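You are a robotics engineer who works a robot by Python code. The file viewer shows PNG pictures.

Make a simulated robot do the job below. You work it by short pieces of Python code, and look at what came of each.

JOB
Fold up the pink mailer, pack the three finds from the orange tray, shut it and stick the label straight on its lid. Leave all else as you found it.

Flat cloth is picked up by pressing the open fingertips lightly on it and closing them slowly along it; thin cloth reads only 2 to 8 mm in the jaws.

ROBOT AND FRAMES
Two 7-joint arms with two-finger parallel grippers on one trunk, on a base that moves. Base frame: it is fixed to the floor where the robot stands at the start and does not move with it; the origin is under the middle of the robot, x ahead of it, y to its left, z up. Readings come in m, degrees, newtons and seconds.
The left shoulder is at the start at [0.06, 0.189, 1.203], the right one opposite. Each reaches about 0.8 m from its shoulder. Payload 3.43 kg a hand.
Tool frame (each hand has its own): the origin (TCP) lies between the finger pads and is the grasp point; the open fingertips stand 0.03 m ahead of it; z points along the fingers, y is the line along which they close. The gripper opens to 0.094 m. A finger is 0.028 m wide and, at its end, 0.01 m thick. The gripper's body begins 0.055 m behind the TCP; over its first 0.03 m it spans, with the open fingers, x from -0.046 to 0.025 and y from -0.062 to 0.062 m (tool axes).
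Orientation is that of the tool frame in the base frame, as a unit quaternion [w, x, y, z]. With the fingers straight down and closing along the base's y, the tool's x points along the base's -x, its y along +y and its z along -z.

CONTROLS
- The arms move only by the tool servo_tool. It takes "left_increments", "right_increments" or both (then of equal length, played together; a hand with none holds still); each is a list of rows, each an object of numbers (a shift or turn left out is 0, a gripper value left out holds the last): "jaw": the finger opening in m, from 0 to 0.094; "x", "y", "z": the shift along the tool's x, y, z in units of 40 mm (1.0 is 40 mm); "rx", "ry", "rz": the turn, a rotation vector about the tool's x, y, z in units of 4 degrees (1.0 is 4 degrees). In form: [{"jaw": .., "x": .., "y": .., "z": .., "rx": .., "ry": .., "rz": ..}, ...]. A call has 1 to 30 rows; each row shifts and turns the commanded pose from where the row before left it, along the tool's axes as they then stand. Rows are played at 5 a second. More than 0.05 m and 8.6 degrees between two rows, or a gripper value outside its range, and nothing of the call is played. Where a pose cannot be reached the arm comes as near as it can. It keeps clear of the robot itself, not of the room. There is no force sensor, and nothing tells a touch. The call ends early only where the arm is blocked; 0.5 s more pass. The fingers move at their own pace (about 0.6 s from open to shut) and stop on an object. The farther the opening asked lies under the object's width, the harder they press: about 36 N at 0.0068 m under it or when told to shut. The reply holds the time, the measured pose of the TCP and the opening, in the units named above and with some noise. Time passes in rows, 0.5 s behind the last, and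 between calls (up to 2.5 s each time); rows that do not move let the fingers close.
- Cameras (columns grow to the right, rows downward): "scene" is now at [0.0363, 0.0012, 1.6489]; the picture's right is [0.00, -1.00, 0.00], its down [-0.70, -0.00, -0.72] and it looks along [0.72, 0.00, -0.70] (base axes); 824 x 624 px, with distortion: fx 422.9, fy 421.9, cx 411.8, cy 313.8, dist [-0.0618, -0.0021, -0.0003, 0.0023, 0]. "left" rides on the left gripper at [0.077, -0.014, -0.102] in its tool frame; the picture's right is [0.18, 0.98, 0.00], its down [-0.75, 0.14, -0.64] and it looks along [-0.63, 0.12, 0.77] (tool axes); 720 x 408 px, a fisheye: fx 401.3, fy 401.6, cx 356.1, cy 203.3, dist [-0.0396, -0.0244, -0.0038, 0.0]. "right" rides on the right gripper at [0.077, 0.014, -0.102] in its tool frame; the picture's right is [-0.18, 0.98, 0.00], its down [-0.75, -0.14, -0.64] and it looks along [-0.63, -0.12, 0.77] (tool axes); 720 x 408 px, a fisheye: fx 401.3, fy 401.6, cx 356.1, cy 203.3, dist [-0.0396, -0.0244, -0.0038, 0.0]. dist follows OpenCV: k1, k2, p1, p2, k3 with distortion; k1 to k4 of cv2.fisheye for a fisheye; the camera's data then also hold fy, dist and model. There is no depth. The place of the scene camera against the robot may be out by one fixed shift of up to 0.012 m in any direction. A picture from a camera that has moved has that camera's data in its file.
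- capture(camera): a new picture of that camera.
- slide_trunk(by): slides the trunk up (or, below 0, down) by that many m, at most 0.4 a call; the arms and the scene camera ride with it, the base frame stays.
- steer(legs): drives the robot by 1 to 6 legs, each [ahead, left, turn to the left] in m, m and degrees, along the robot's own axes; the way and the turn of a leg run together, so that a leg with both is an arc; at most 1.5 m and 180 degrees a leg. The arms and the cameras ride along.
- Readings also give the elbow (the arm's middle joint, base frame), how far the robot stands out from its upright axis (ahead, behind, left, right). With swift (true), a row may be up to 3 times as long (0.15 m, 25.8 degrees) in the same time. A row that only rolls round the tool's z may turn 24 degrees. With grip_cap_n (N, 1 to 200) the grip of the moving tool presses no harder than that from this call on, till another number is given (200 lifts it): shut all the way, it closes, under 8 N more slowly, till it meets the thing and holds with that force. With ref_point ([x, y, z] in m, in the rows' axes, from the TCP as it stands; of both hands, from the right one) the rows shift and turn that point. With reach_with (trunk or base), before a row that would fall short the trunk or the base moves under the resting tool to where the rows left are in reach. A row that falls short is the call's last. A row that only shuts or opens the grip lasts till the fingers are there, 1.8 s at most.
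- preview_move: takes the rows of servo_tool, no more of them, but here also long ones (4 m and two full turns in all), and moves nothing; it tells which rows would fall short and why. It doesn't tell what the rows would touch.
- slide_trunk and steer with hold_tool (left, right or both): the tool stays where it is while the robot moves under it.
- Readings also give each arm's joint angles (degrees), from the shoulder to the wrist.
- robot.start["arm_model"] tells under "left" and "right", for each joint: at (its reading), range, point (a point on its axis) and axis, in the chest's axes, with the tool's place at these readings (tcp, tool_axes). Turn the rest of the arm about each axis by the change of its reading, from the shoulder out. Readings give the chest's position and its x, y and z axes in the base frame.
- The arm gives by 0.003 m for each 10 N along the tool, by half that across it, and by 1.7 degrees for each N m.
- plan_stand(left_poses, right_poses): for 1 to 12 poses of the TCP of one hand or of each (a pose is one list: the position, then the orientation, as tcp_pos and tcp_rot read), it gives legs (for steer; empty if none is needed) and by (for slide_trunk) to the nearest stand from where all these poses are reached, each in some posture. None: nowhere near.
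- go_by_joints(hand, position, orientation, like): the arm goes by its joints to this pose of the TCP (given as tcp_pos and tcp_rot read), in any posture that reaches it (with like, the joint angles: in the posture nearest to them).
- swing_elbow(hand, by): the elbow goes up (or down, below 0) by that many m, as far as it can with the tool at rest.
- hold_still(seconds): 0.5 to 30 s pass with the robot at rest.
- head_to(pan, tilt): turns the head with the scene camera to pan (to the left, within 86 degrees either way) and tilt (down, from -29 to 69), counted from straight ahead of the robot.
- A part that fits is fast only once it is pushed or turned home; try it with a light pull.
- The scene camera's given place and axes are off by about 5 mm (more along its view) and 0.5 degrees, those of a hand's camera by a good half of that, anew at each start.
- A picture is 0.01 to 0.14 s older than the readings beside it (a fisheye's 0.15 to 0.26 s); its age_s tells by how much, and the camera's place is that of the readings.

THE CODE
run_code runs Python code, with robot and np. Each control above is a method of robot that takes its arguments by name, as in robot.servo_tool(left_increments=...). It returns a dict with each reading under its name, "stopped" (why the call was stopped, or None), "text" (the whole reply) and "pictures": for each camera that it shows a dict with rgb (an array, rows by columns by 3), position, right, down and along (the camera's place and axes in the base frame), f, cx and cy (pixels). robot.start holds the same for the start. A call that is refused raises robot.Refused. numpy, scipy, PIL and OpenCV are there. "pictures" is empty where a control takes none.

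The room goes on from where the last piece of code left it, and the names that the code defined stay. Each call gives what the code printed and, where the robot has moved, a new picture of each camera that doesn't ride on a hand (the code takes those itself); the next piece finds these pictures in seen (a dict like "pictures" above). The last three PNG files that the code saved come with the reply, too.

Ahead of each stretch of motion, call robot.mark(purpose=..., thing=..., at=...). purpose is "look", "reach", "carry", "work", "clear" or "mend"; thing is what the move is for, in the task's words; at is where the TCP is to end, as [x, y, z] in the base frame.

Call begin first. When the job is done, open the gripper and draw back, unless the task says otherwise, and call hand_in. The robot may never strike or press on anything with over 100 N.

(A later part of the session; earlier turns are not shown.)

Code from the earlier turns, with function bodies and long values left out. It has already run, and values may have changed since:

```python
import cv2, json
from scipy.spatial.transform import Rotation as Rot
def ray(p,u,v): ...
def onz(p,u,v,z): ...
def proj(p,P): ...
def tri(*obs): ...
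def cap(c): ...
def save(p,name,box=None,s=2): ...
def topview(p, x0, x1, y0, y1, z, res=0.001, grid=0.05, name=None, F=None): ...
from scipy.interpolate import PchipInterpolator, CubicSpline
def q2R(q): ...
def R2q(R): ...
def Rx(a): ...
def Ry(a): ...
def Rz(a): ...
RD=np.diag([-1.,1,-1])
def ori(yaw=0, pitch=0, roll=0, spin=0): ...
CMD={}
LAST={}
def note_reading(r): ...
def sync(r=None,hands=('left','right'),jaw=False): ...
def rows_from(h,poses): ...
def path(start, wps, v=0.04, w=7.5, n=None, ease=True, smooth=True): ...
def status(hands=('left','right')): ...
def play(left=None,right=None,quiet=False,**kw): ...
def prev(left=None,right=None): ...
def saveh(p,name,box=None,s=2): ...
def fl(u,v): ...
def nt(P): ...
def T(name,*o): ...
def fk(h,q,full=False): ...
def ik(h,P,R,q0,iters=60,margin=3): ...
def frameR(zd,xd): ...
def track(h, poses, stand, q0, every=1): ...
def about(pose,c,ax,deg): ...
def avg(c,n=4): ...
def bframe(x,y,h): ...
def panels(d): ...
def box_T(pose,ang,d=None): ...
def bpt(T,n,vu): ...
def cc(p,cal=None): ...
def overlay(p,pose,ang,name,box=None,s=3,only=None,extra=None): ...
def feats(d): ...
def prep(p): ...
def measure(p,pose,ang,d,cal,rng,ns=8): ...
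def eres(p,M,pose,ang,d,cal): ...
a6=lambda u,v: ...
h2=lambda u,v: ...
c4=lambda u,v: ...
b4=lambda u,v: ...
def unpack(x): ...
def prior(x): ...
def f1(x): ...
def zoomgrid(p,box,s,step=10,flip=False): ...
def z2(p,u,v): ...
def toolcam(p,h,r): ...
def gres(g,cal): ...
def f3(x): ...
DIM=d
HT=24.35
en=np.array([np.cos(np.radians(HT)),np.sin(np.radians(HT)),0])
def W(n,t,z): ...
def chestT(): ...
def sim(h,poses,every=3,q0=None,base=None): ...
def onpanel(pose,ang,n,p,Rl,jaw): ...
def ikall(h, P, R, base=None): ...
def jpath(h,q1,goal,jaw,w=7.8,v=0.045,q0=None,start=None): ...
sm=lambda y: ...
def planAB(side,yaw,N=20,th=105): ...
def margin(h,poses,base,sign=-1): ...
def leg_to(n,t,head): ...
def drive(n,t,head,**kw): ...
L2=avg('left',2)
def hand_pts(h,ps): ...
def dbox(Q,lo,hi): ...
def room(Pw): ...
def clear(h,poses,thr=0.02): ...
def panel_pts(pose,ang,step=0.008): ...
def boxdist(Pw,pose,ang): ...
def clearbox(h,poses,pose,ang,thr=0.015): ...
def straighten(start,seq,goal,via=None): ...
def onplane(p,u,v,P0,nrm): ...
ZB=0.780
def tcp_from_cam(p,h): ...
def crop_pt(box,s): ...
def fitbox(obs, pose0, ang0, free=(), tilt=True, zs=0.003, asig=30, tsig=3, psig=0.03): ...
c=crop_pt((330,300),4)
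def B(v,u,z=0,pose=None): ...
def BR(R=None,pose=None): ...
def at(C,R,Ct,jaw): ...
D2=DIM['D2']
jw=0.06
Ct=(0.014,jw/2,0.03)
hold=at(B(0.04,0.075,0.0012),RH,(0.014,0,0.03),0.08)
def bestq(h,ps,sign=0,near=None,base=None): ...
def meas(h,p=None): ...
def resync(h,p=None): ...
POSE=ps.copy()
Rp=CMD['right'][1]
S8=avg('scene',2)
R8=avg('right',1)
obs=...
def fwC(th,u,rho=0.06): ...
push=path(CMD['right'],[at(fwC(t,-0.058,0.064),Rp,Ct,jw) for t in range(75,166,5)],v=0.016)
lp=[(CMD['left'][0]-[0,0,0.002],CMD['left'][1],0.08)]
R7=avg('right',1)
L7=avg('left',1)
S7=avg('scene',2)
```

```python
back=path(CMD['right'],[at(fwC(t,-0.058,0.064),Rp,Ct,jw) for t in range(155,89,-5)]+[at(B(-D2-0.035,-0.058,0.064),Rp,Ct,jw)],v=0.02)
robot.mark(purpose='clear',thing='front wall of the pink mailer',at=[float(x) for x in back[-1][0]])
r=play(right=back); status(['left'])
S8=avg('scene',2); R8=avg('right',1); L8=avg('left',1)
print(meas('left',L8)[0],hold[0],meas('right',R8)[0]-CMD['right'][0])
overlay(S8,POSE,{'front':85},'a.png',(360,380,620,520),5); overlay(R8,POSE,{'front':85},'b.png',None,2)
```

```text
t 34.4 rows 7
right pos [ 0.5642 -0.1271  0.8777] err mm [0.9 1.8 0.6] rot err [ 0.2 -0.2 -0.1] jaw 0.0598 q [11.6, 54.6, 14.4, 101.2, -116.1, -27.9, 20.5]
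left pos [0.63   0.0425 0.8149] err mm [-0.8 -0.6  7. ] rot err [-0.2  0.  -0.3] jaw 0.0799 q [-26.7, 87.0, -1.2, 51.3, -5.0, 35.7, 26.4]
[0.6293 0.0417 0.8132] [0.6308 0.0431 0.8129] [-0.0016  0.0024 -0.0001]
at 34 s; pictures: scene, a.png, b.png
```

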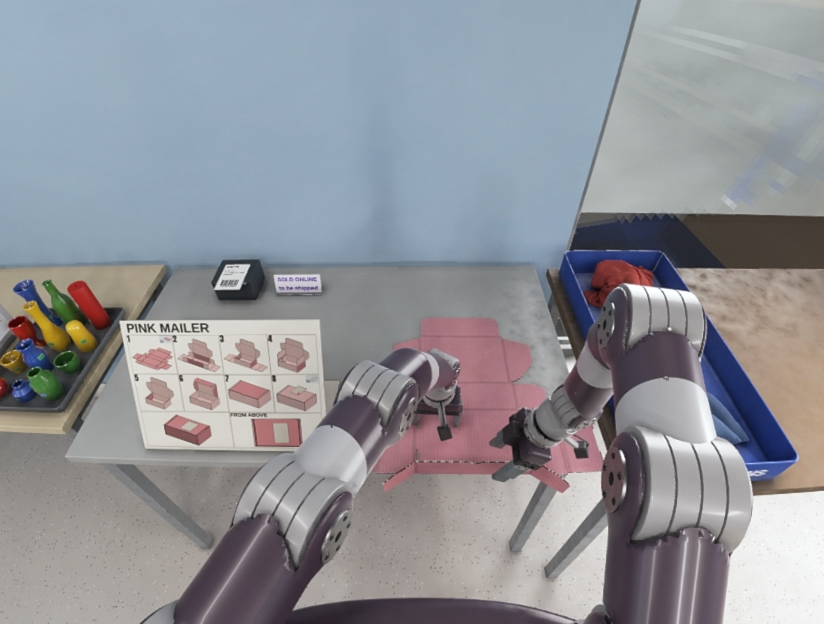

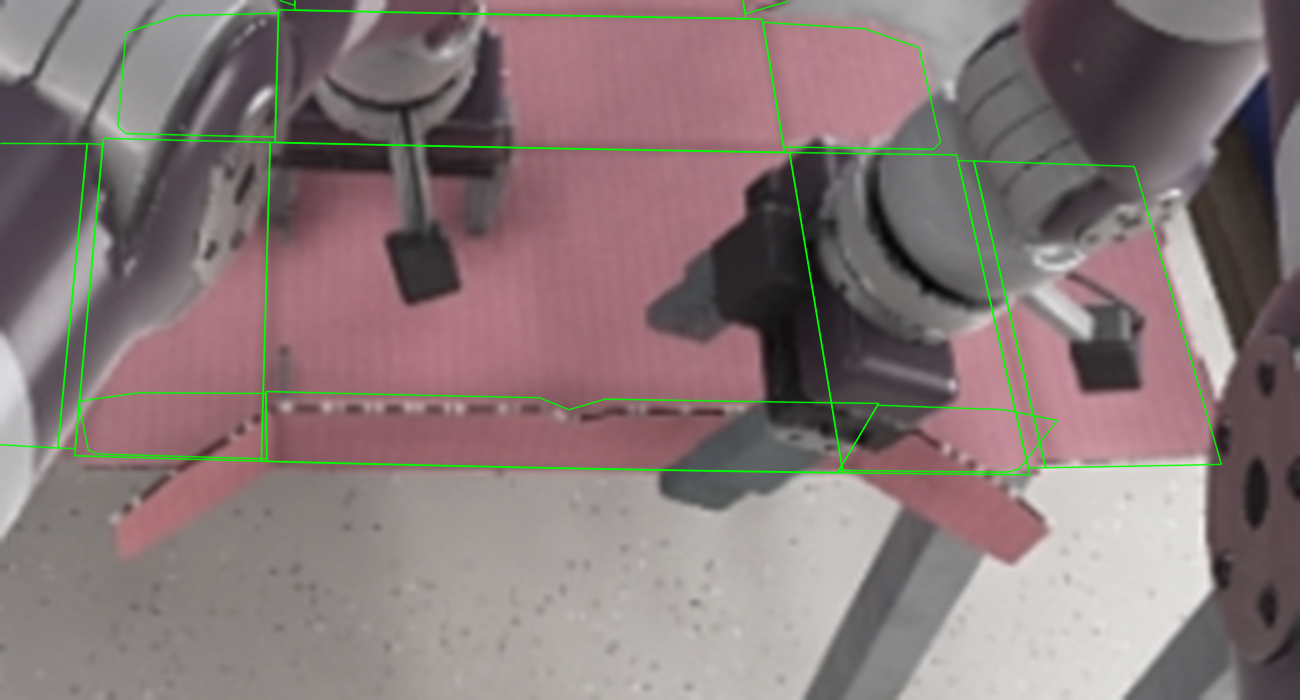

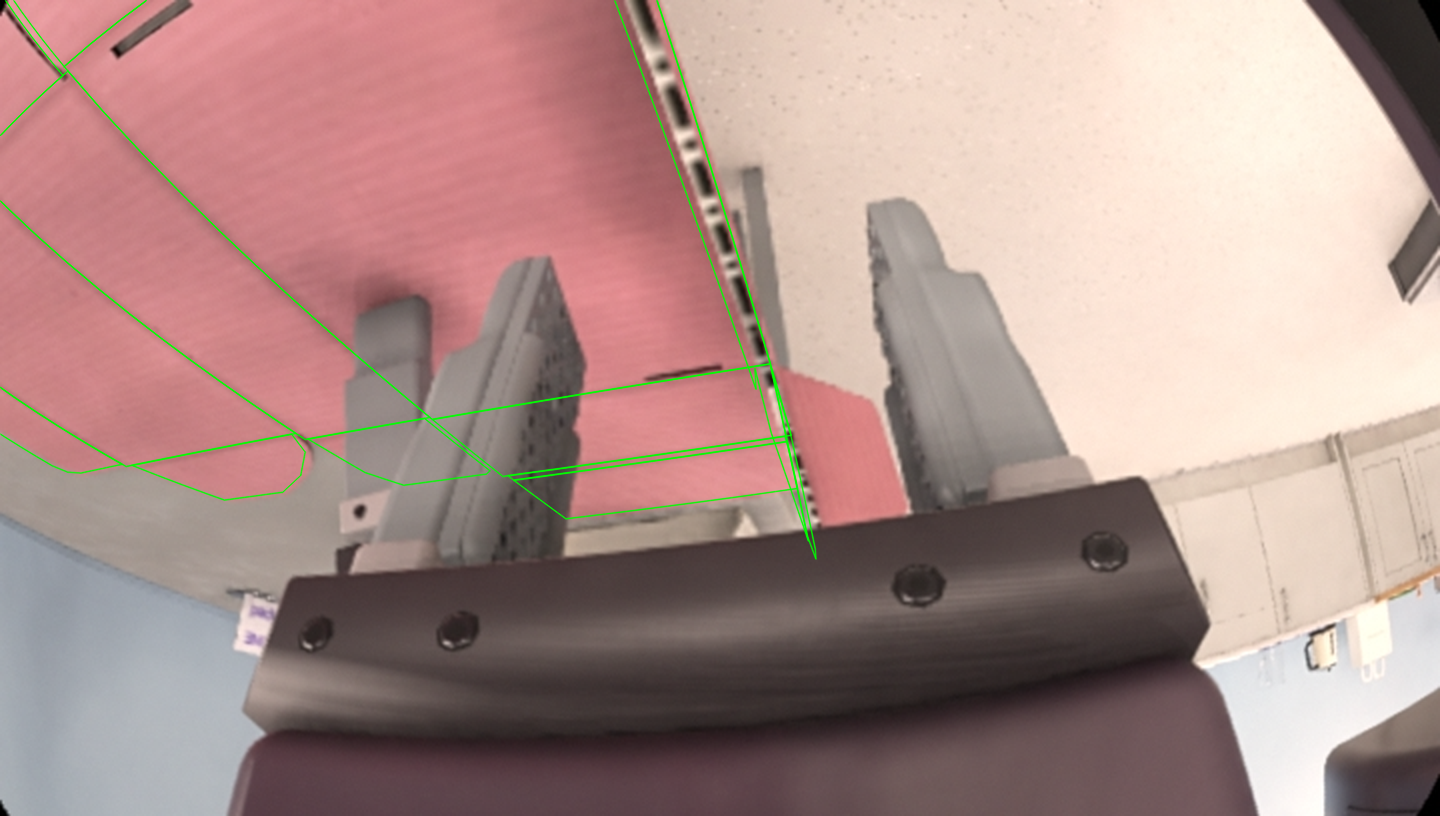

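```python
obs=[(R8,'front',('l',4,5),h2(643,10)),(R8,'front',('l',4,5),h2(742,295)),(R8,'floor',2,h2(66,75)),(R8,'lid',0,h2(297,436)),(L8,'lid',3,h2(126,484))]
c2=crop_pt((360,380),5)
obs+=[(S8,'feL',3,c2(112,518)),(S8,'feL',2,c2(122,558)),(S8,'feR',3,c2(1048,528)),(S8,'feR',2,c2(1012,565)),(S8,'front',1,c2(268,408)),(S8,'beR',3,c2(922,45))]
ps,an=fitbox(obs,POSE,{'front':82,'feL':-35,'feR':-35},['front','feL','feR'],zs=0.0002,tilt=False,psig=0.002); POSE=ps; ANG=dict(an)
from scipy.optimize import minimize
def hboxes(h,j):
    s=-1 if h=='left' else 1; yb=max(0.048,j/2+0.016)
    Bx=[((-0.046,-yb,-0.12),(0.025,yb,-0.055)),((-0.04,-0.04,-0.27),(0.04,0.04,-0.12)),((0.06,0.014*s-0.018,-0.13),(0.098,0.014*s+0.018,-0.092))]
    if j<0.005: Bx+=[((-0.014,-0.010,0.0),(0.014,0.010,0.03)),((-0.014,-0.016,-0.055),(0.014,0.016,0.007))]
    else:
        for g_ in (1,-1):
            a,b,c_=g_*j/2,g_*(j/2+0.01),g_*(j/2+0.016)
            Bx+=[((-0.014,min(a,b),0.0),(0.014,max(a,b),0.03)),((-0.014,min(a,c_),-0.055),(0.014,max(a,c_),0.007))]
    return Bx
_PP={}
def ppts(n,step=0.006):
    if n not in _PP:
        poly=np.array(panels(DIM)[n][3]); L=[]
        for i in range(len(poly)):
            a,b=poly[i],poly[(i+1)%len(poly)]; k=max(1,int(np.linalg.norm(b-a)/0.004)); L+=[a+(b-a)*x/k for x in range(k)]
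        pl=(poly*1000).astype(np.float32).reshape(-1,1,2); lo,hi=poly.min(0),poly.max(0)
        L+=[np.array([x,y]) for x in np.arange(lo[0],hi[0],step) for y in np.arange(lo[1],hi[1],step) if cv2.pointPolygonTest(pl,(x*1000,y*1000),False)>0]
        _PP[n]=np.array(L)
    return _PP[n]
def hdist(h,ps,Pw):
    Q=(Pw-ps[0])@ps[1]; return np.array([dbox(Q,lo,hi) for lo,hi in hboxes(h,ps[2])])
BXN=['body','wrist','cam','tip','shank','tip2','shank2']
def contacts(h,ps,ang,names,thr=0.004,pose=None):
    P,T=box_T(POSE if pose is None else pose,ang); o={}
    for n in names:
        d=hdist(h,ps,bpt(T,n,ppts(n))).min(1)
        for k in range(len(d)):
            if d[k]<thr: o[n+':'+BXN[k]]=round(float(d[k])*1000,1)
    return o
KK={'back':0.006,'lid':0.0055,'dustR':0.0038,'beR':0.0019}
def quasi(hands,x0,free,rest=None,names=None,grav=True):
    rest=rest or {}; names=names or free
    def E(x):
        a=dict(ANG); a.update(zip(free,x)); P,T=box_T(POSE,a); e=0
        for n,v in zip(free,x):
            d=abs(v-rest.get(n,0)); e+=KK[n]*np.radians(1)*(0.5*d*d-0.63*0.5*max(0,d-25)**2)
        for n in set(names)|({'lid','tuck','dustL','dustR','back'} if grav else set()):
            Pw=bpt(T,n,ppts(n))
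            if grav: e+=5*len(Pw)*3e-5*Pw[:,2].mean()+2e3*np.sum(np.minimum(Pw[:,2]-ZB,0)**2)
            if n in names:
                for h,ps in hands: e+=4e3*np.sum(np.minimum(hdist(h,ps,Pw).min(0)-0.0012,0)**2)
        return e
    x=np.array(x0,float)
    return minimize(E,x,method='Powell',options=dict(xtol=0.05,ftol=1e-4,maxiter=4,direc=np.eye(len(x))*1.0),bounds=[(v-6,v+12) for v in x]).x
def TR(psi,p,sig): return BR(Rz(psi)@Ry(-p)@Rz(sig-psi)@RD)
LE=(-0.014,0,0.03); TP=(0,0,0.03)
def wallpt(th,r,u,off,lam=0):
    t=np.radians(th); d=np.array([np.cos(t),0,np.sin(t)]); N=np.array([np.sin(t),0,-np.cos(t)])
    if r>DIM['Hb']:
        t2=np.radians(th+lam); d2=np.array([np.cos(t2),0,np.sin(t2)]); N=np.array([np.sin(t2),0,-np.cos(t2)]); q=DIM['Hb']*d+(r-DIM['Hb'])*d2
    else: q=r*d
    q=q+off*N; return B(D2+q[0],u,q[2])
K=[at(B(0.1945,-0.163,-0.0015),TR(50,0,50),LE,0),at(B(0.198,-0.159,0.018),TR(15,10,50),LE,0),at(B(0.203,-0.152,0.024),TR(5,44,50),LE,0),
   at(B(0.196,-0.135,0.04),TR(55,50,65),LE,0),at(wallpt(50,0.115,-0.125,0.016,8),TR(92,58,92),TP,0),at(wallpt(85,0.108,-0.105,0.011,14),TR(120,52,100),TP,0),
   at(wallpt(105,0.064,-0.09,0.011),TR(135,42,100),TP,0),at(wallpt(128,0.058,-0.09,0.011),TR(135,38,100),TP,0),at(wallpt(150,0.052,-0.09,0.009),TR(135,34,100),TP,0)]
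RH=BR(ori(0,28)); hold=at(B(-0.008,0.06,0.0012),RH,(0.014,0,0.03),0.08)
print(contacts('left',hold,ANG,['front','feL'],0.02))
for st in [(0.17,-0.27,1.205,HT),(0.2,-0.27,1.205,HT),(0.2,-0.27,1.28,HT)]:
    print(st,'left',bestq('left',hold,1,base=st),bestq('left',hold,-1,base=st))
    for i,k in enumerate(K): print(i,np.round(bestq('right',k,1 if i<2 else -1,base=st)) if bestq('right',k,1 if i<2 else -1,base=st) is not None else None)
clear('right',K,0.04)
```

```text
[[0.0, 0.0], [-0.0, 0.0], [-2.0, -2.3], [0.4, -0.9], [0.6, -0.2], [-1.0, 1.0], [-1.2, 0.3], [0.1, -0.1], [-0.8, -0.2], [-0.2, -1.0], [-1.4, -0.4]]
nt [ 0.5468 -0.2932  0.7802] skew -1.1 tilt [-0. -0.] {'front': (81.8, 0.4), 'feL': (-34.9, 1.1), 'feR': (-33.1, 0.9)}
{'front:cam': 17.8}
(0.17, -0.27, 1.205, 24.35) left [ -34.8708   73.5921    0.      125.0654 -158.2882   44.5398 -165.285 ] [-34.8708  73.5921   0.     125.0654  21.7118 -44.5398  14.7153]
0 [  1.  79.   6.  60.  -0.  35. -50.]
1 [  2.  69.  12.  72.   9.  18. -59.]
2 [  2.  72.  12.  95.  -6. -43. -45.]
3 [ 17.  77.  12.  75. -85. -47.  11.]
4 [  18.   83.   12.   46. -125.  -76.   37.]
5 [  12.   74.   12.   55. -143.  -81.   49.]
6 [   4.   76.   12.   56. -152.  -72.   59.]
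7 [   4.   74.    6.   72. -151.  -61.   56.]
8 [   2.   73.    6.   79. -151.  -52.   54.]
(0.2, -0.27, 1.205, 24.35) left [ -39.0189   57.8753   30.      111.6353 -155.9672   44.7986 -163.0362] [-39.0189  71.4961   6.     126.0663  22.5211 -48.5213  19.1652]
0 [  1.  72.  12.  68.  -0.  28. -50.]
1 [  2.  66.  12.  81.  14.  11. -65.]
2 [  2.  69.  18.  98.  -5. -49. -46.]
3 [ 19.  75.  12.  83. -81. -48.   3.]
4 [  20.   78.   12.   60. -123.  -72.   30.]
5 [  12.   70.   12.   67. -142.  -75.   44.]
6 [   5.   71.   12.   68. -151.  -65.   55.]
7 [   4.   71.    6.   82. -150.  -55.   52.]
8 [   3.   74.    0.   91. -148.  -46.   49.]
(0.2, -0.27, 1.28, 24.35) left [ -39.0189   69.2499   36.       93.8883 -155.8131   44.4587 -163.2528] [-39.0189  88.3906   0.     116.3732  22.1255 -49.6326  19.769 ]
0 [  1.  86.  12.  53.  -0.  29. -50.]
1 [  2.  79.  12.  70.  16.  10. -67.]
2 [  2.  85.  12.  88.  -5. -49. -46.]
3 [ 19.  89.  12.  68. -82. -48.   4.]
4 [  20.   94.   12.   41. -124.  -74.   33.]
5 [  12.   84.   12.   54. -142.  -75.   43.]
6 [   5.   88.    6.   59. -151.  -65.   55.]
7 [   4.   87.    0.   74. -149.  -54.   51.]
8 [   3.   87.    0.   79. -147.  -45.   49.]
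clear right {('table', 'finger'): (0.0025, 0), ('table', 'body'): (0.0314, 3), ('nb', 'body'): (0.0354, 3), ('bin', 'body'): (0.0333, 4)}
at 34 s; pictures: none, as the robot has not moved
```

```python
import time
RH=BR(ori(-20,26)); hold=at(B(-0.008,0.06,0.0012),RH,(0.014,0,0.03),0.08)
print(contacts('left',hold,ANG,['front','feL'],0.02))
def dense(K,step=0.008,w=6):
    out=[]
    for a,b in zip(K[:-1],K[1:]): out+=path(a,[b],v=step,w=w,ease=False)
    return out
t0=time.time(); free=['back','lid','dustR','beR']; x=np.array([3,0,15,0.])
for i,k in enumerate(dense(K[1:],0.009,7)):
    x=quasi([('right',k),('left',hold)],x,free,names=free+['dustL'] )
    a=dict(ANG); a.update(zip(free,x))
    if i%2==0: print(i,np.round(x),contacts('right',k,a,free+['outR','inR','floor'],0.002),contacts('left',hold,a,['lid','dustL','tuck','back'],0.002))
    if time.time()-t0>100: break
```

```text
{'front:body': 15.4, 'front:cam': 13.6}
0 [ 9.  0. 27.  0.] {'dustR:tip': -1.4, 'dustR:shank': -0.5} {}
2 [ 5. -6. 35. -0.] {'dustR:tip': 0.9} {}
4 [ 7. -5. 35. -0.] {'dustR:tip': 0.9} {}
6 [13. -2. 35. -1.] {'dustR:tip': 1.3, 'dustR:shank': 0.9} {}
8 [17. -3. 35. -1.] {'dustR:tip': 1.3, 'dustR:shank': 0.8} {}
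10 [21.  0. 32. -1.] {'dustR:shank': 0.9} {}
12 [26.  2. 43. -0.] {'dustR:shank': 0.7} {}
14 [39.  7. 36. -0.] {'dustR:shank': 1.4} {}
16 [48.  7. 32. -0.] {'dustR:body': 1.0, 'dustR:tip': 1.1, 'dustR:shank': 1.6} {}
18 [61.  9. 36. -0.] {'dustR:body': -0.4} {}
20 [66. 15. 32. -0.] {'lid:tip': 1.1, 'dustR:body': 0.7, 'dustR:tip': 1.2} {}
22 [75. 14. 20. -0.] {'lid:tip': 1.1, 'dustR:tip': 1.0} {}
24 [84. 15.  8. -0.] {'lid:tip': 0.9, 'dustR:tip': 1.2} {}
26 [91.  9.  0.  0.] {'lid:tip': 1.4, 'dustR:tip': 0.9} {}
28 [97.  1.  0.  0.] {'back:tip': 0.9, 'lid:tip': 0.9} {}
30 [103.   2.   0.   0.] {'back:tip': 0.7, 'lid:tip': 1.9} {}
32 [117.  -3.   0.   0.] {'back:tip': -0.0} {'lid:body': 1.0, 'dustL:body': 1.1}
34 [122. -15.   0.   0.] {'back:tip': -6.1} {'lid:body': 0.9}
36 [128. -27.   0.   0.] {'back:tip': -8.9, 'back:shank': -0.8, 'lid:shank': 1.0} {'lid:body': 0.2}
at 34 s; pictures: none, as the robot has not moved
```

```python
RH=BR(ori(-24,27)); hold=at(B(-0.008,0.06,0.0012),RH,(0.014,0,0.03),0.08); hov=(hold[0]+[0,0,0.014],RH,0.08)
print(contacts('left',hold,ANG,['front','feL'],0.02),contacts('left',hov,ANG,['front','feL'],0.02))
ls=path(CMD['left'],[(CMD['left'][0]+[0,0,0.02],None),hov],v=0.02,w=5.5)
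q=sim('left',ls,1)
for f in (0.25,0.5,0.75,1): q=sim('left',[hov],q0=q,base=(0.029+f*0.171,-0.174-f*0.096,1.205,HT))
ru=path(CMD['right'],[(CMD['right'][0]+[0,0,0.05],None,0.05),(W(0.47,-0.39,0.93),TR(75,20,75),0.0)],v=0.03); sim('right',ru,1)
for k in ls[::2]: print(contacts('left',k,ANG,['front','feL'],0.012))
prev(left=ls,right=ru);
```

```text
{'front:body': 11.9, 'front:cam': 11.5} {'front:body': 17.7}
0 [ 0.592 -0.221  0.82 ] [-27.  87.  -2.  51.  -5.  36.  27.] elbow [ 0.37 -0.13  1.2 ] 
1 [ 0.592 -0.221  0.828] [-27.  84.  -0.  55.  -6.  33.  26.] elbow [ 0.37 -0.13  1.21] 
2 [ 0.589 -0.222  0.828] [-27.  80.   2.  60.  -7.  26.  24.] elbow [ 0.37 -0.13  1.22] 
3 [ 0.582 -0.223  0.828] [-27.  77.   5.  65. -10.  18.  24.] elbow [ 0.37 -0.13  1.23] 
4 [ 0.573 -0.225  0.828] [-28.  73.   8.  69. -16.  11.  26.] elbow [ 0.37 -0.13  1.24] 
5 [ 0.561 -0.228  0.828] [-29.  66.  22.  66. -32.   5.  40.] elbow [ 0.36 -0.13  1.25] 
6 [ 0.546 -0.231  0.828] [-30.  54.  47.  51. -44.   3.  49.] elbow [ 0.33 -0.12  1.24] 
7 [ 0.539 -0.233  0.828] [-30.  49.  57.  44. -47.   3.  51.] elbow [ 0.32 -0.11  1.23] 
0 [ 0.539 -0.233  0.828] [-29.  34.  84.  34. -50.   2.  54.] elbow [ 0.32 -0.11  1.23] 
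0 [ 0.539 -0.233  0.828] [ -29.   24.   92.   42. -160.    6.  164.] elbow [ 0.34 -0.13  1.25] 
0 [ 0.539 -0.233  0.828] [ -32.   18.   92.   58. -161.   15.  169.] elbow [ 0.37 -0.16  1.27] BAD 0.004 2.4
0 [ 0.539 -0.233  0.828] [ -33.   15.   92.   70. -161.   22.  169.] elbow [ 0.41 -0.18  1.28] BAD 0.003 4.0
0 [ 0.46  -0.35   0.897] [  12.   52.   12.  104. -120.  -29.   25.] elbow [ 0.37 -0.42  1.34] 
1 [ 0.46  -0.35   0.924] [  12.   48.   11.  107. -124.  -30.   29.] elbow [ 0.36 -0.42  1.36] 
2 [ 0.461 -0.355  0.929] [  12.   47.   11.  108. -123.  -28.   32.] elbow [ 0.35 -0.42  1.37] 
3 [ 0.467 -0.377  0.93 ] [  14.   47.   10.  108. -124.  -26.   37.] elbow [ 0.35 -0.42  1.37] 
4 [ 0.47 -0.39  0.93] [  15.   47.    9.  108. -126.  -25.   40.] elbow [ 0.35 -0.43  1.37] 
{}
{}
{}
{}
every row is in reach
at 34 s; pictures: scene
```

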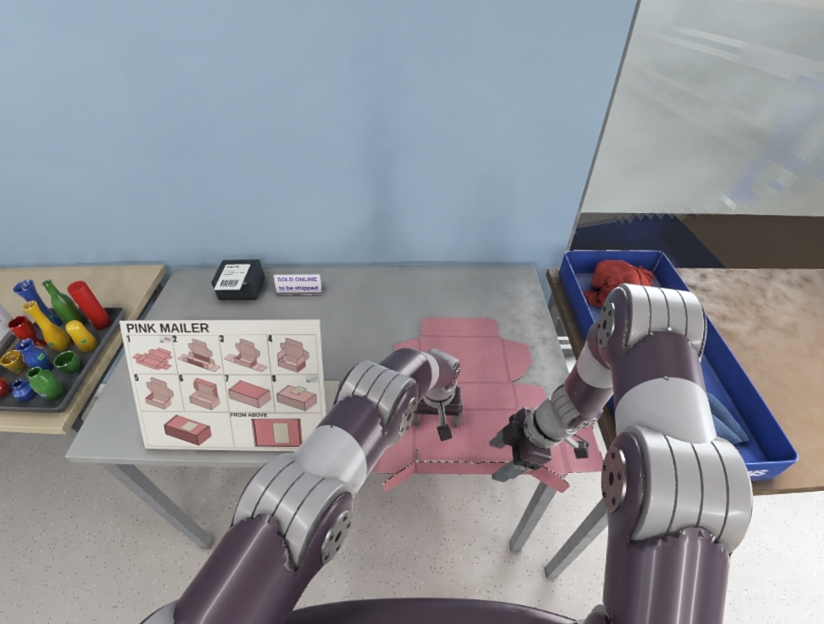

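```python
ls=path(CMD['left'],[(CMD['left'][0]+[0,0,0.022],None)],v=0.01)
robot.mark(purpose='reach',thing='lid of the pink mailer',at=[float(x) for x in K[0][0]])
r=play(left=ls,right=ru)
r=drive(0.19,-0.27,HT,hold_tool='left'); status()
S9=avg('scene',3); R9=avg('right',1); L9=avg('left',1)
overlay(S9,POSE,ANG,'a.png',(240,340,640,624),3); overlay(R9,POSE,ANG,'b.png',None,2); overlay(L9,POSE,ANG,'c.png',None,2)
```

```text
t 36.4 rows 5
left pos [0.6299 0.0415 0.8308] err mm [-0.9 -1.6  0.9] rot err [-0.  -0.1 -0.3] jaw 0.08 q [-26.8, 83.0, -0.4, 54.9, -5.4, 35.0, 26.9]
right pos [ 0.5898 -0.1595  0.932 ] err mm [0.8 2.  2. ] rot err [ 0.3 -0.1 -0.1] jaw 0.0 q [15.1, 46.3, 9.5, 108.8, -124.5, -24.6, 38.6]
stopped None base nt [ 0.1908 -0.2714  0.    ] 24.2 chest [0.2842, -0.1688, 1.2087] [0.488, 0.263, 0.275, 0.347]
left pos [0.6286 0.041  0.8327] err mm [0. 0. 0.] rot err [0. 0. 0.] jaw 0.08 q [-23.8, 37.5, 53.7, 78.0, -41.8, 4.1, 61.7]
right pos [ 0.7732 -0.1883  0.9308] err mm [0. 0. 0.] rot err [0. 0. 0.] jaw 0.0 q [15.1, 46.4, 9.5, 108.7, -124.5, -24.7, 38.7]
at 41 s; pictures: scene, a.png, b.png, c.png
```

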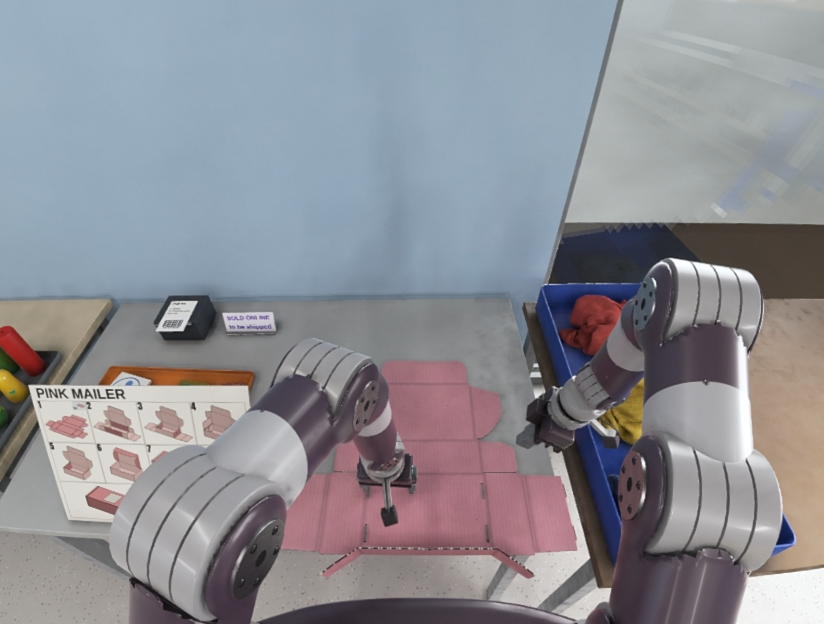

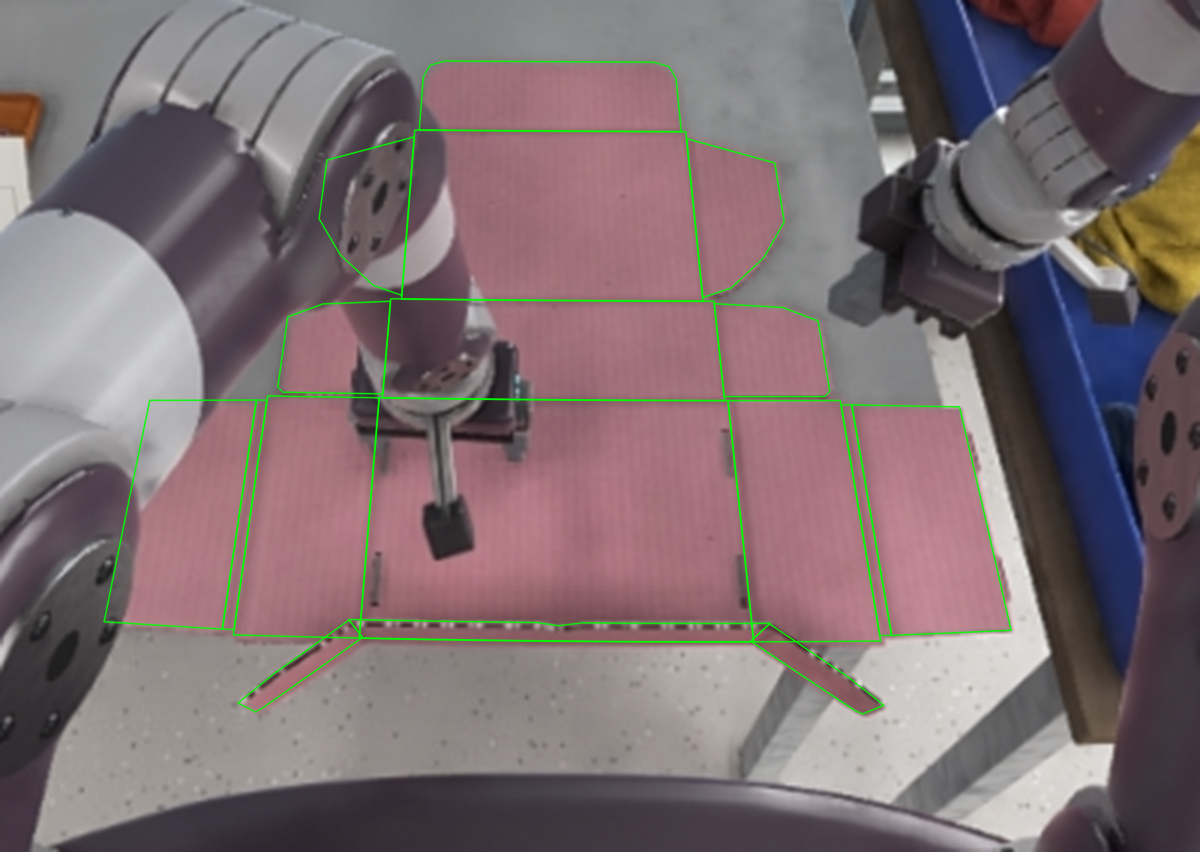

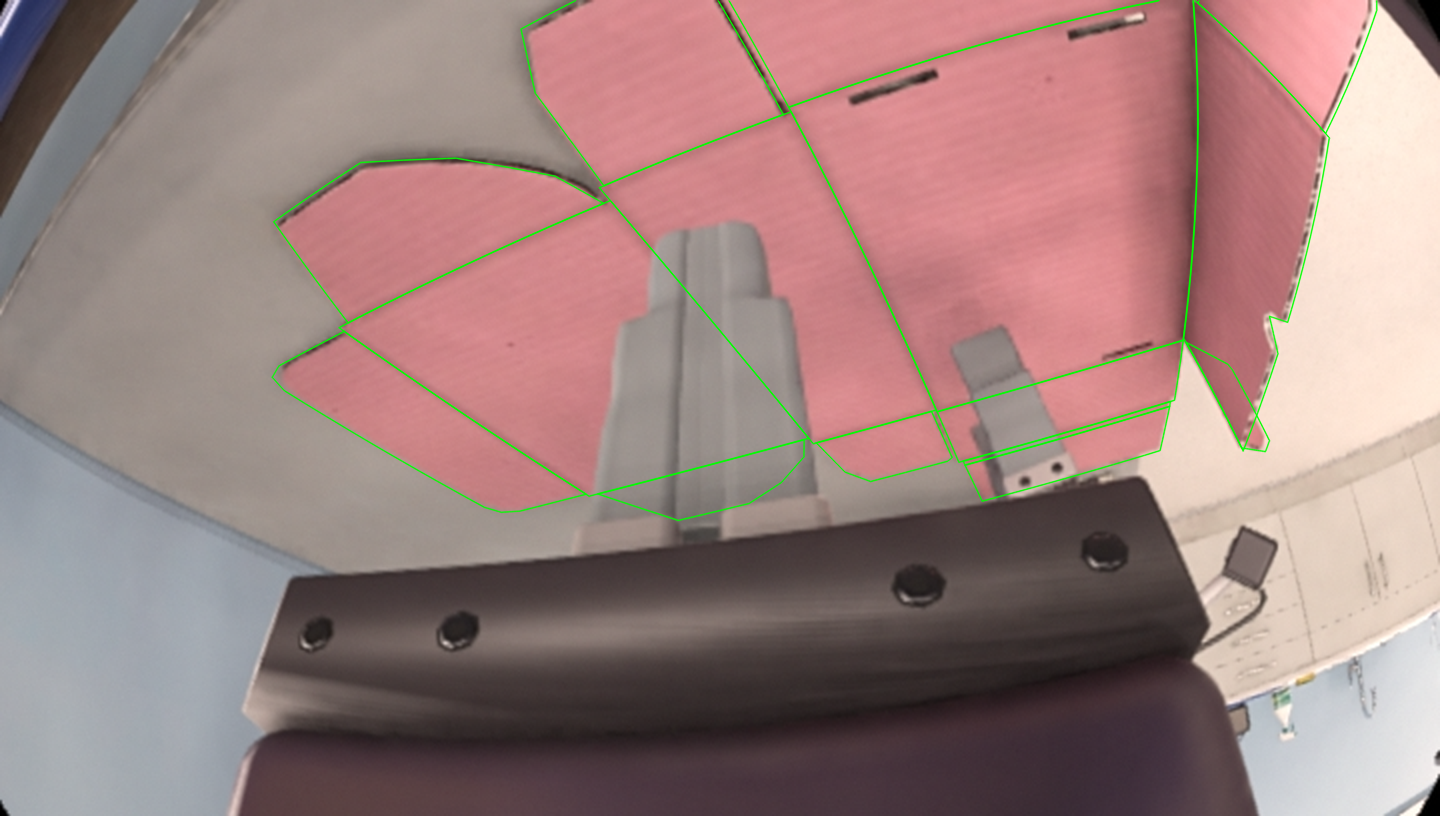

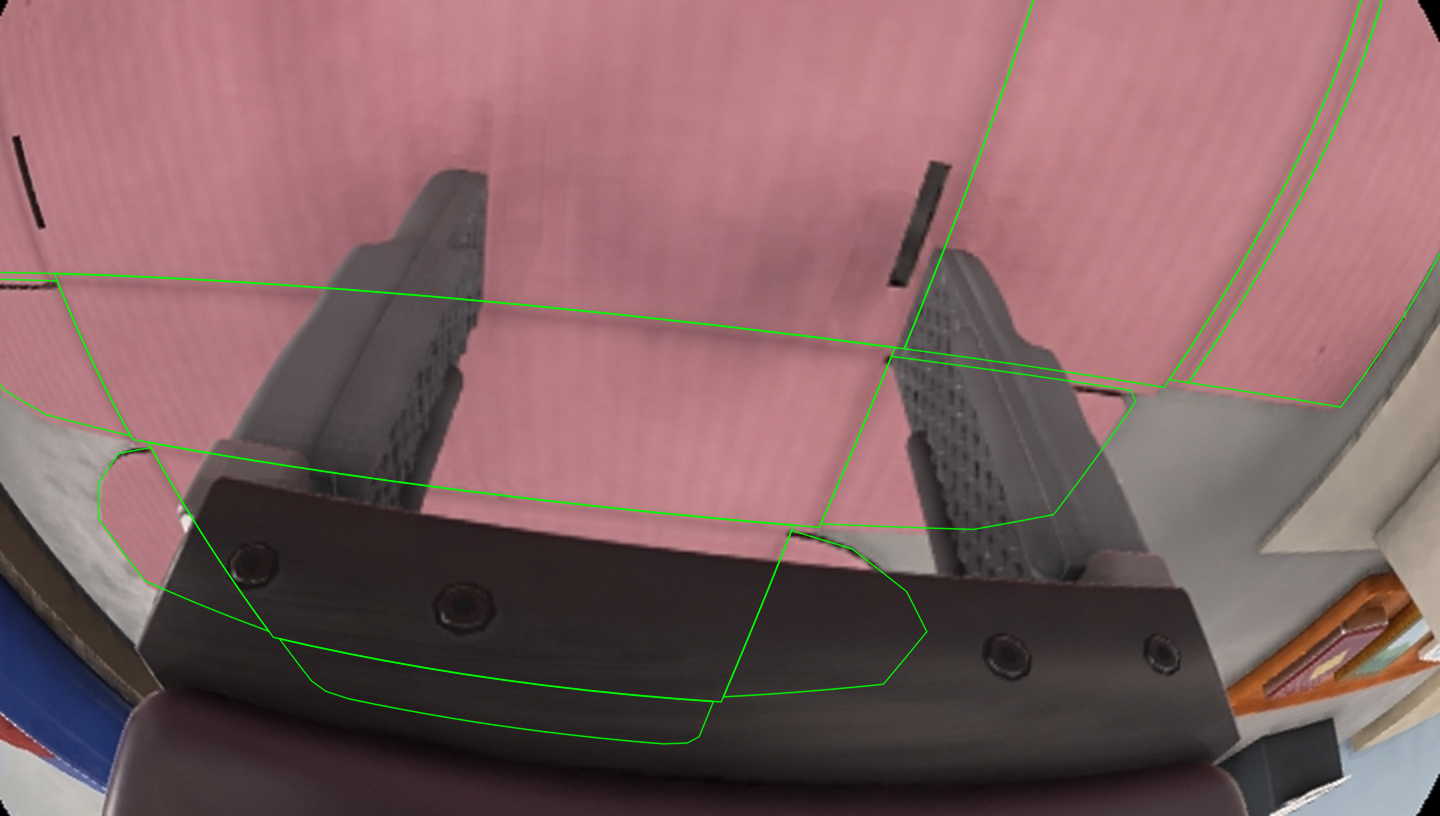

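```python
resync('left',L9); resync('right',R9)
def simq(h,poses,q0=None,base=None):
    c_,A=chestT() if base is None else (W(*base[:3]),Rz(base[3]))
    q=np.array(q0 if q0 is not None else LAST[h+'_joint angles'],float); worst=0; Q=[]
    pp=None
    for ps in poses:
        if pp is not None:
            mid=((pp[0]+ps[0])/2,pp[1]@Rot.from_rotvec(Rot.from_matrix(pp[1].T@ps[1]).as_rotvec()/2).as_matrix())
            q,_,_=ik(h,A.T@(mid[0]-c_),A.T@mid[1],q,iters=12)
        q,ep,er=ik(h,A.T@(np.array(ps[0])-c_),A.T@ps[1],q,iters=25); worst=max(worst,ep/0.002,er); Q.append(q); pp=ps
    return np.array(Q),worst
def reori(seq,pos):
    # put the positions of a position path under an orientation path
    s=np.linspace(0,1,len(pos)+1); N=len(seq); wt=np.ones(N); 
    if N>=3: wt[0]=0.55; wt[-1]=0.45
    x=np.cumsum(wt)/wt.sum(); return x
def jmove(h,goal,q1,vias=(),start=None,q0=None,v=0.042,w=7.8):
    st=start or CMD[h]; js=jpath(h,q1,goal,goal[2],q0=q0,start=st,v=9,w=2.0)
    P=np.array([st[0]]+[np.array(x) for x in vias]+[goal[0]]); s=np.r_[0,np.cumsum(np.linalg.norm(np.diff(P,axis=0),axis=1)+1e-6)]; s/=s[-1]
    f=PchipInterpolator(s,P); an=np.cumsum([Rot.from_matrix((js[i-1][1] if i else st[1]).T@js[i][1]).magnitude()+1e-6 for i in range(len(js))]); an/=an[-1]
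    return path(st,[(f(x),j[1],st[2]+(goal[2]-st[2])*x) for x,j in zip(an,js)],v=v,w=w)
RH=BR(ori(-24,27)); hold=at(B(-0.008,0.06,0.0012),RH,(0.014,0,0.03),0.08); hov=(hold[0]+[0,0,0.010],RH,0.08)
for sgn,q3 in ((-1,None),):
    for s_ in [s for s in ikall('left',hov[0],hov[1]) if s[0][5]<0][::3]:
        seq=jmove('left',hov,s_[0],w=5); Q,wv=simq('left',seq); print('left',np.round(s_[0]),len(seq),np.round(Q[-1]),round(wv,1))
k0=at(B(0.1945,-0.163,0.003)-0.008*(BR()@Rz(50)[:,0]),TR(50,0,50),LE,0)
for s_ in [s for s in ikall('right',k0[0],k0[1]) if s[0][5]>0][::3]:
    seq=jmove('right',k0,s_[0],vias=[k0[0]+[0,0,0.035]-0.01*en]); Q,wv=simq('right',seq); print('right',np.round(s_[0]),len(seq),np.round(Q[-1]),round(wv,1))
```

```text
left [-28.  85. -24. 143.   2. -51.   2.] 9 [-28.  23.  83.  75.   3. -28.   0.] 0.1
left [-28.  76.  -6. 134.   2. -52.   2.] 9 [-28.  24.  82.  76.   3. -28.   0.] 0.1
left [-28.  67.  12. 124.   2. -50.   2.] 9 [-28.  22.  84.  74.   3. -28.   0.] 0.1
left [-28.  56.  30. 113.   2. -47.   1.] 9 [-28.  19.  89.  70.   3. -25.  -0.] 0.1
left [-28.  45.  48. 101.   2. -42.   1.] 9 [-28.  17.  92.  68.   3. -24.  -0.] 0.1
left [-28.  34.  66.  88.   2. -35.   1.] 8 [-28.  17.  92.  68.   3. -24.  -0.] 0.0
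left [-28.  22.  84.  74.   3. -28.   0.] 8 [-28.  17.  92.  68.   3. -24.  -0.] 0.1
right [  2.  90. -24.  85.  -0.  28. -51.] 9 [  2.  72.  13.  65.  -0.  30. -51.] 0.0
right [  2.  81.  -6.  77.  -0.  28. -51.] 9 [  2.  73.  12.  65.  -0.  30. -51.] 0.0
right [  2.  73.  12.  65.  -0.  30. -51.] 9 [  2.  71.  17.  62.  -0.  31. -51.] 0.1
right [  2.  66.  30.  51.  -0.  33. -51.] 10 [  2.  66.  28.  53.  -0.  33. -51.] 0.0
right [  2.  61.  48.  32.  -0.  40. -51.] 10 [  2.  62.  40.  41.  -0.  37. -51.] 0.0
at 41 s; pictures: none, as the robot has not moved
```

```python
ql=[s for s in ikall('left',hov[0],hov[1]) if s[0][5]<0][3][0]; lseq=jmove('left',hov,ql,w=5)
hp=(hold[0]-[0,0,0.0055],RH,0.08); lseq+=path(hov,[hp],v=0.006)
qr=[s for s in ikall('right',k0[0],k0[1]) if s[0][5]>0][6][0]; rseq=jmove('right',k0,qr,vias=[k0[0]+[0,0,0.035]-0.01*en],v=0.035)
for k in lseq[::2]: print(contacts('left',k,ANG,['front','feL'],0.008),end=' ')
clear('right',rseq,0.04); clearbox('right',rseq,POSE,ANG,0.02)
lift=dense(K,0.02,7.5); Q,wv=simq('right',rseq+lift); print(len(lift),wv); print(np.round(Q[len(rseq)::3]))
pr=prev(left=lseq,right=rseq+lift[::2])
if pr.get('every row is in reach') is not None or 'every row is in reach' in pr['text']:
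    robot.mark(purpose='reach',thing='lid of the pink mailer',at=[float(x) for x in k0[0]])
    r=play(left=lseq,right=rseq)
    R10=avg('right',2); L10=avg('left',1)
    print(meas('left',L10)[0]-hold[0],meas('right',R10)[0]-k0[0])
    overlay(R10,POSE,ANG,'b.png',None,2); overlay(L10,POSE,ANG,'c.png',None,2)
```

```text
{} {} {} {} {} {} {'front:cam': 6.9} clear right {('table', 'finger'): (0.007, 8)}
box right {('beR', 'finger'): (0.0165, 8), ('dustR', 'finger'): (0.0085, 8)}
28 15.270077797778928
[[   1.   67.   20.   65.    3.   23.  -53.]
 [   2.   43.   68.   43.   45.    5.  -95.]
 [   4.   41.   92.   15.  118.   10. -169.]
 [  13.   45.   84.   24.  101.   32. -164.]
 [  19.   59.   56.   37.   77.   52. -152.]
 [  17.   78.   -3.   86.   69.   52. -161.]
 [  14.   80.  -18.   99.   55.   52. -154.]
 [   8.   71.   -3.   93.   42.   52. -141.]
 [   3.   83.  -18.   95.   32.   52. -129.]
 [   2.   81.  -11.   94.   32.   47. -129.]]
right hand would fall short: row 13, 14, 17, 18, 19, 20, 21, 22 (row 13: joint 3 at its end (1 is at the shoulder); short by 0.005 m and 12.0 degrees; another posture of the arm reaches the last pose; with reach_with the robot looks for a place from which the rows are in reach)
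at 41 s; pictures: scene
```

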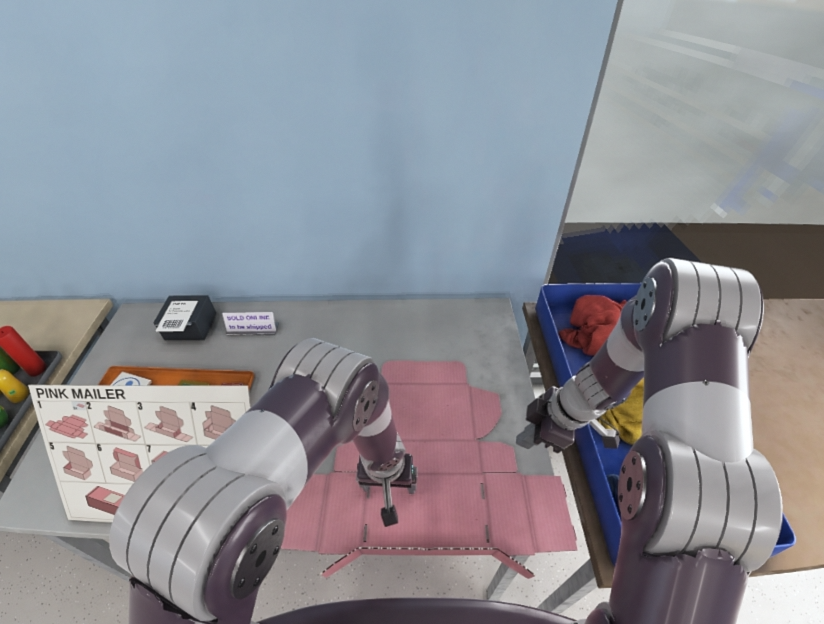

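```python
def mkK(hd):
    return [at(B(0.1945,-0.163,-0.0015),TR(50,0,50),LE,0),at(B(0.198,-0.159,0.018),TR(hd,8,50),LE,0),at(B(0.203,-0.152,0.024),TR(hd,42,50),LE,0),
   at(B(0.196,-0.135,0.04),TR(55,50,65),LE,0),at(wallpt(50,0.115,-0.125,0.016,8),TR(92,58,92),TP,0),at(wallpt(85,0.108,-0.105,0.011,14),TR(120,52,100),TP,0),
   at(wallpt(105,0.064,-0.09,0.011),TR(132,42,100),TP,0),at(wallpt(128,0.058,-0.09,0.011),TR(130,38,100),TP,0),at(wallpt(150,0.052,-0.09,0.009),TR(130,34,100),TP,0)]
Q0,_=simq('right',rseq)
for hd in (-8,-5,-3,-1,1,3):
    K=mkK(hd); lift=dense(K,0.02,7.5); Q,wv=simq('right',lift,q0=Q0[-1]); print(hd,round(wv,1),np.round(Q[6]),np.round(Q[-1]))
for hd in (-5,-2,0):
    K=mkK(hd); lift=dense(K,0.02,7.5); print(hd); prev(right=rseq+lift[:9]+lift[9::2])
```

```text
-8 10.1 [  -4.   38.   92.   27. -152.   20.  106.] [   3.   49.   60.   42. -151.  -57.   55.]
-5 11.4 [  -3.   37.   92.   27. -161.   19.  114.] [   3.   49.   61.   41. -151.  -58.   56.]
-3 12.2 [  -3.   38.   92.   26. -161.   18.  114.] [   3.   50.   57.   45. -150.  -56.   55.]
-1 0.1 [ -1.  37.  92.  27.   7. -19. -55.] [   3.   55.   43.   59. -149.  -52.   52.]
1 0.1 [ -0.  57.  40.  79.   0. -39. -49.] [   3.   68.   14.   82. -146.  -47.   47.]
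3 0.0 [  1.  38.  92.  27.  -5. -19. -44.] [   3.   55.   43.   59. -149.  -52.   52.]
-5
right hand would fall short: row 15, 17, 18, 19, 20, 21, 22, 23, 24, 25, 26, 27, 28 (row 15: joint 3 at its end (1 is at the shoulder); short by 0.001 m and 3.0 degrees; another posture of the arm reaches the last pose; with reach_with the robot looks for a place from which the rows are in reach)
-2
every row is in reach
0
every row is in reach
at 41 s; pictures: scene
```

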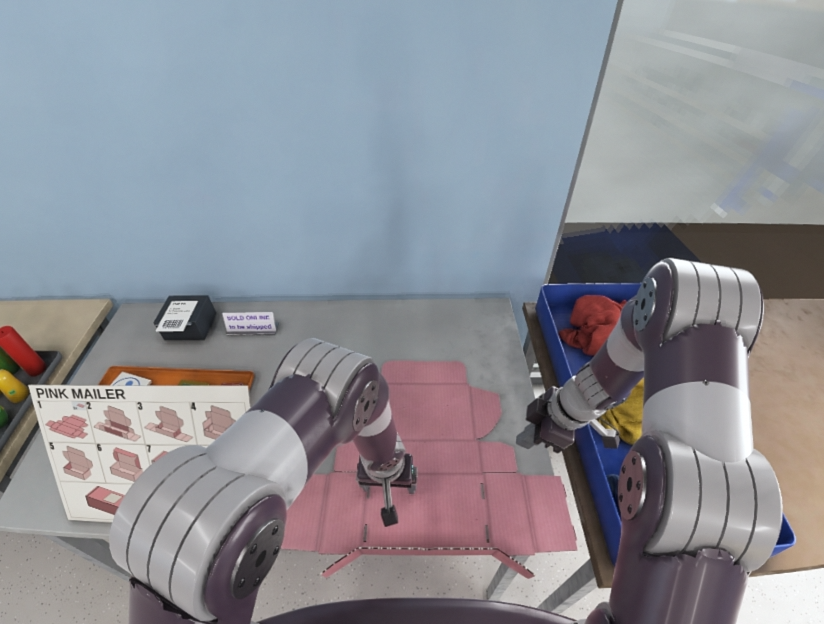

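```python
K=mkK(1)
robot.mark(purpose='reach',thing='lid of the pink mailer',at=[float(x) for x in k0[0]])
r=play(left=lseq,right=rseq)
R10=avg('right',2); L10=avg('left',1)
print(meas('left',L10)[0]-hold[0],meas('right',R10)[0]-k0[0])
overlay(R10,POSE,ANG,'b.png',None,2); overlay(L10,POSE,ANG,'c.png',None,2)
```

```text
t 44.3 rows 13
left pos [0.5851 0.0108 0.8152] err mm [-1.8  0.4  6.4] rot err [ 0.  -0.4  0.2] jaw 0.08 q [-28.1, 24.6, 84.8, 71.9, 3.2, -28.8, 0.1]
right pos [ 0.8556 -0.1355  0.8128] err mm [-0.1  0.4 -0.2] rot err [-0.2  0.   0.1] jaw 0.0 q [1.9, 71.4, 16.1, 62.1, -0.5, 30.4, -50.6]
[-0.0009  0.0009  0.0008] [-0.002  -0.0003 -0.0016]
at 44 s; pictures: scene, b.png, c.png
```

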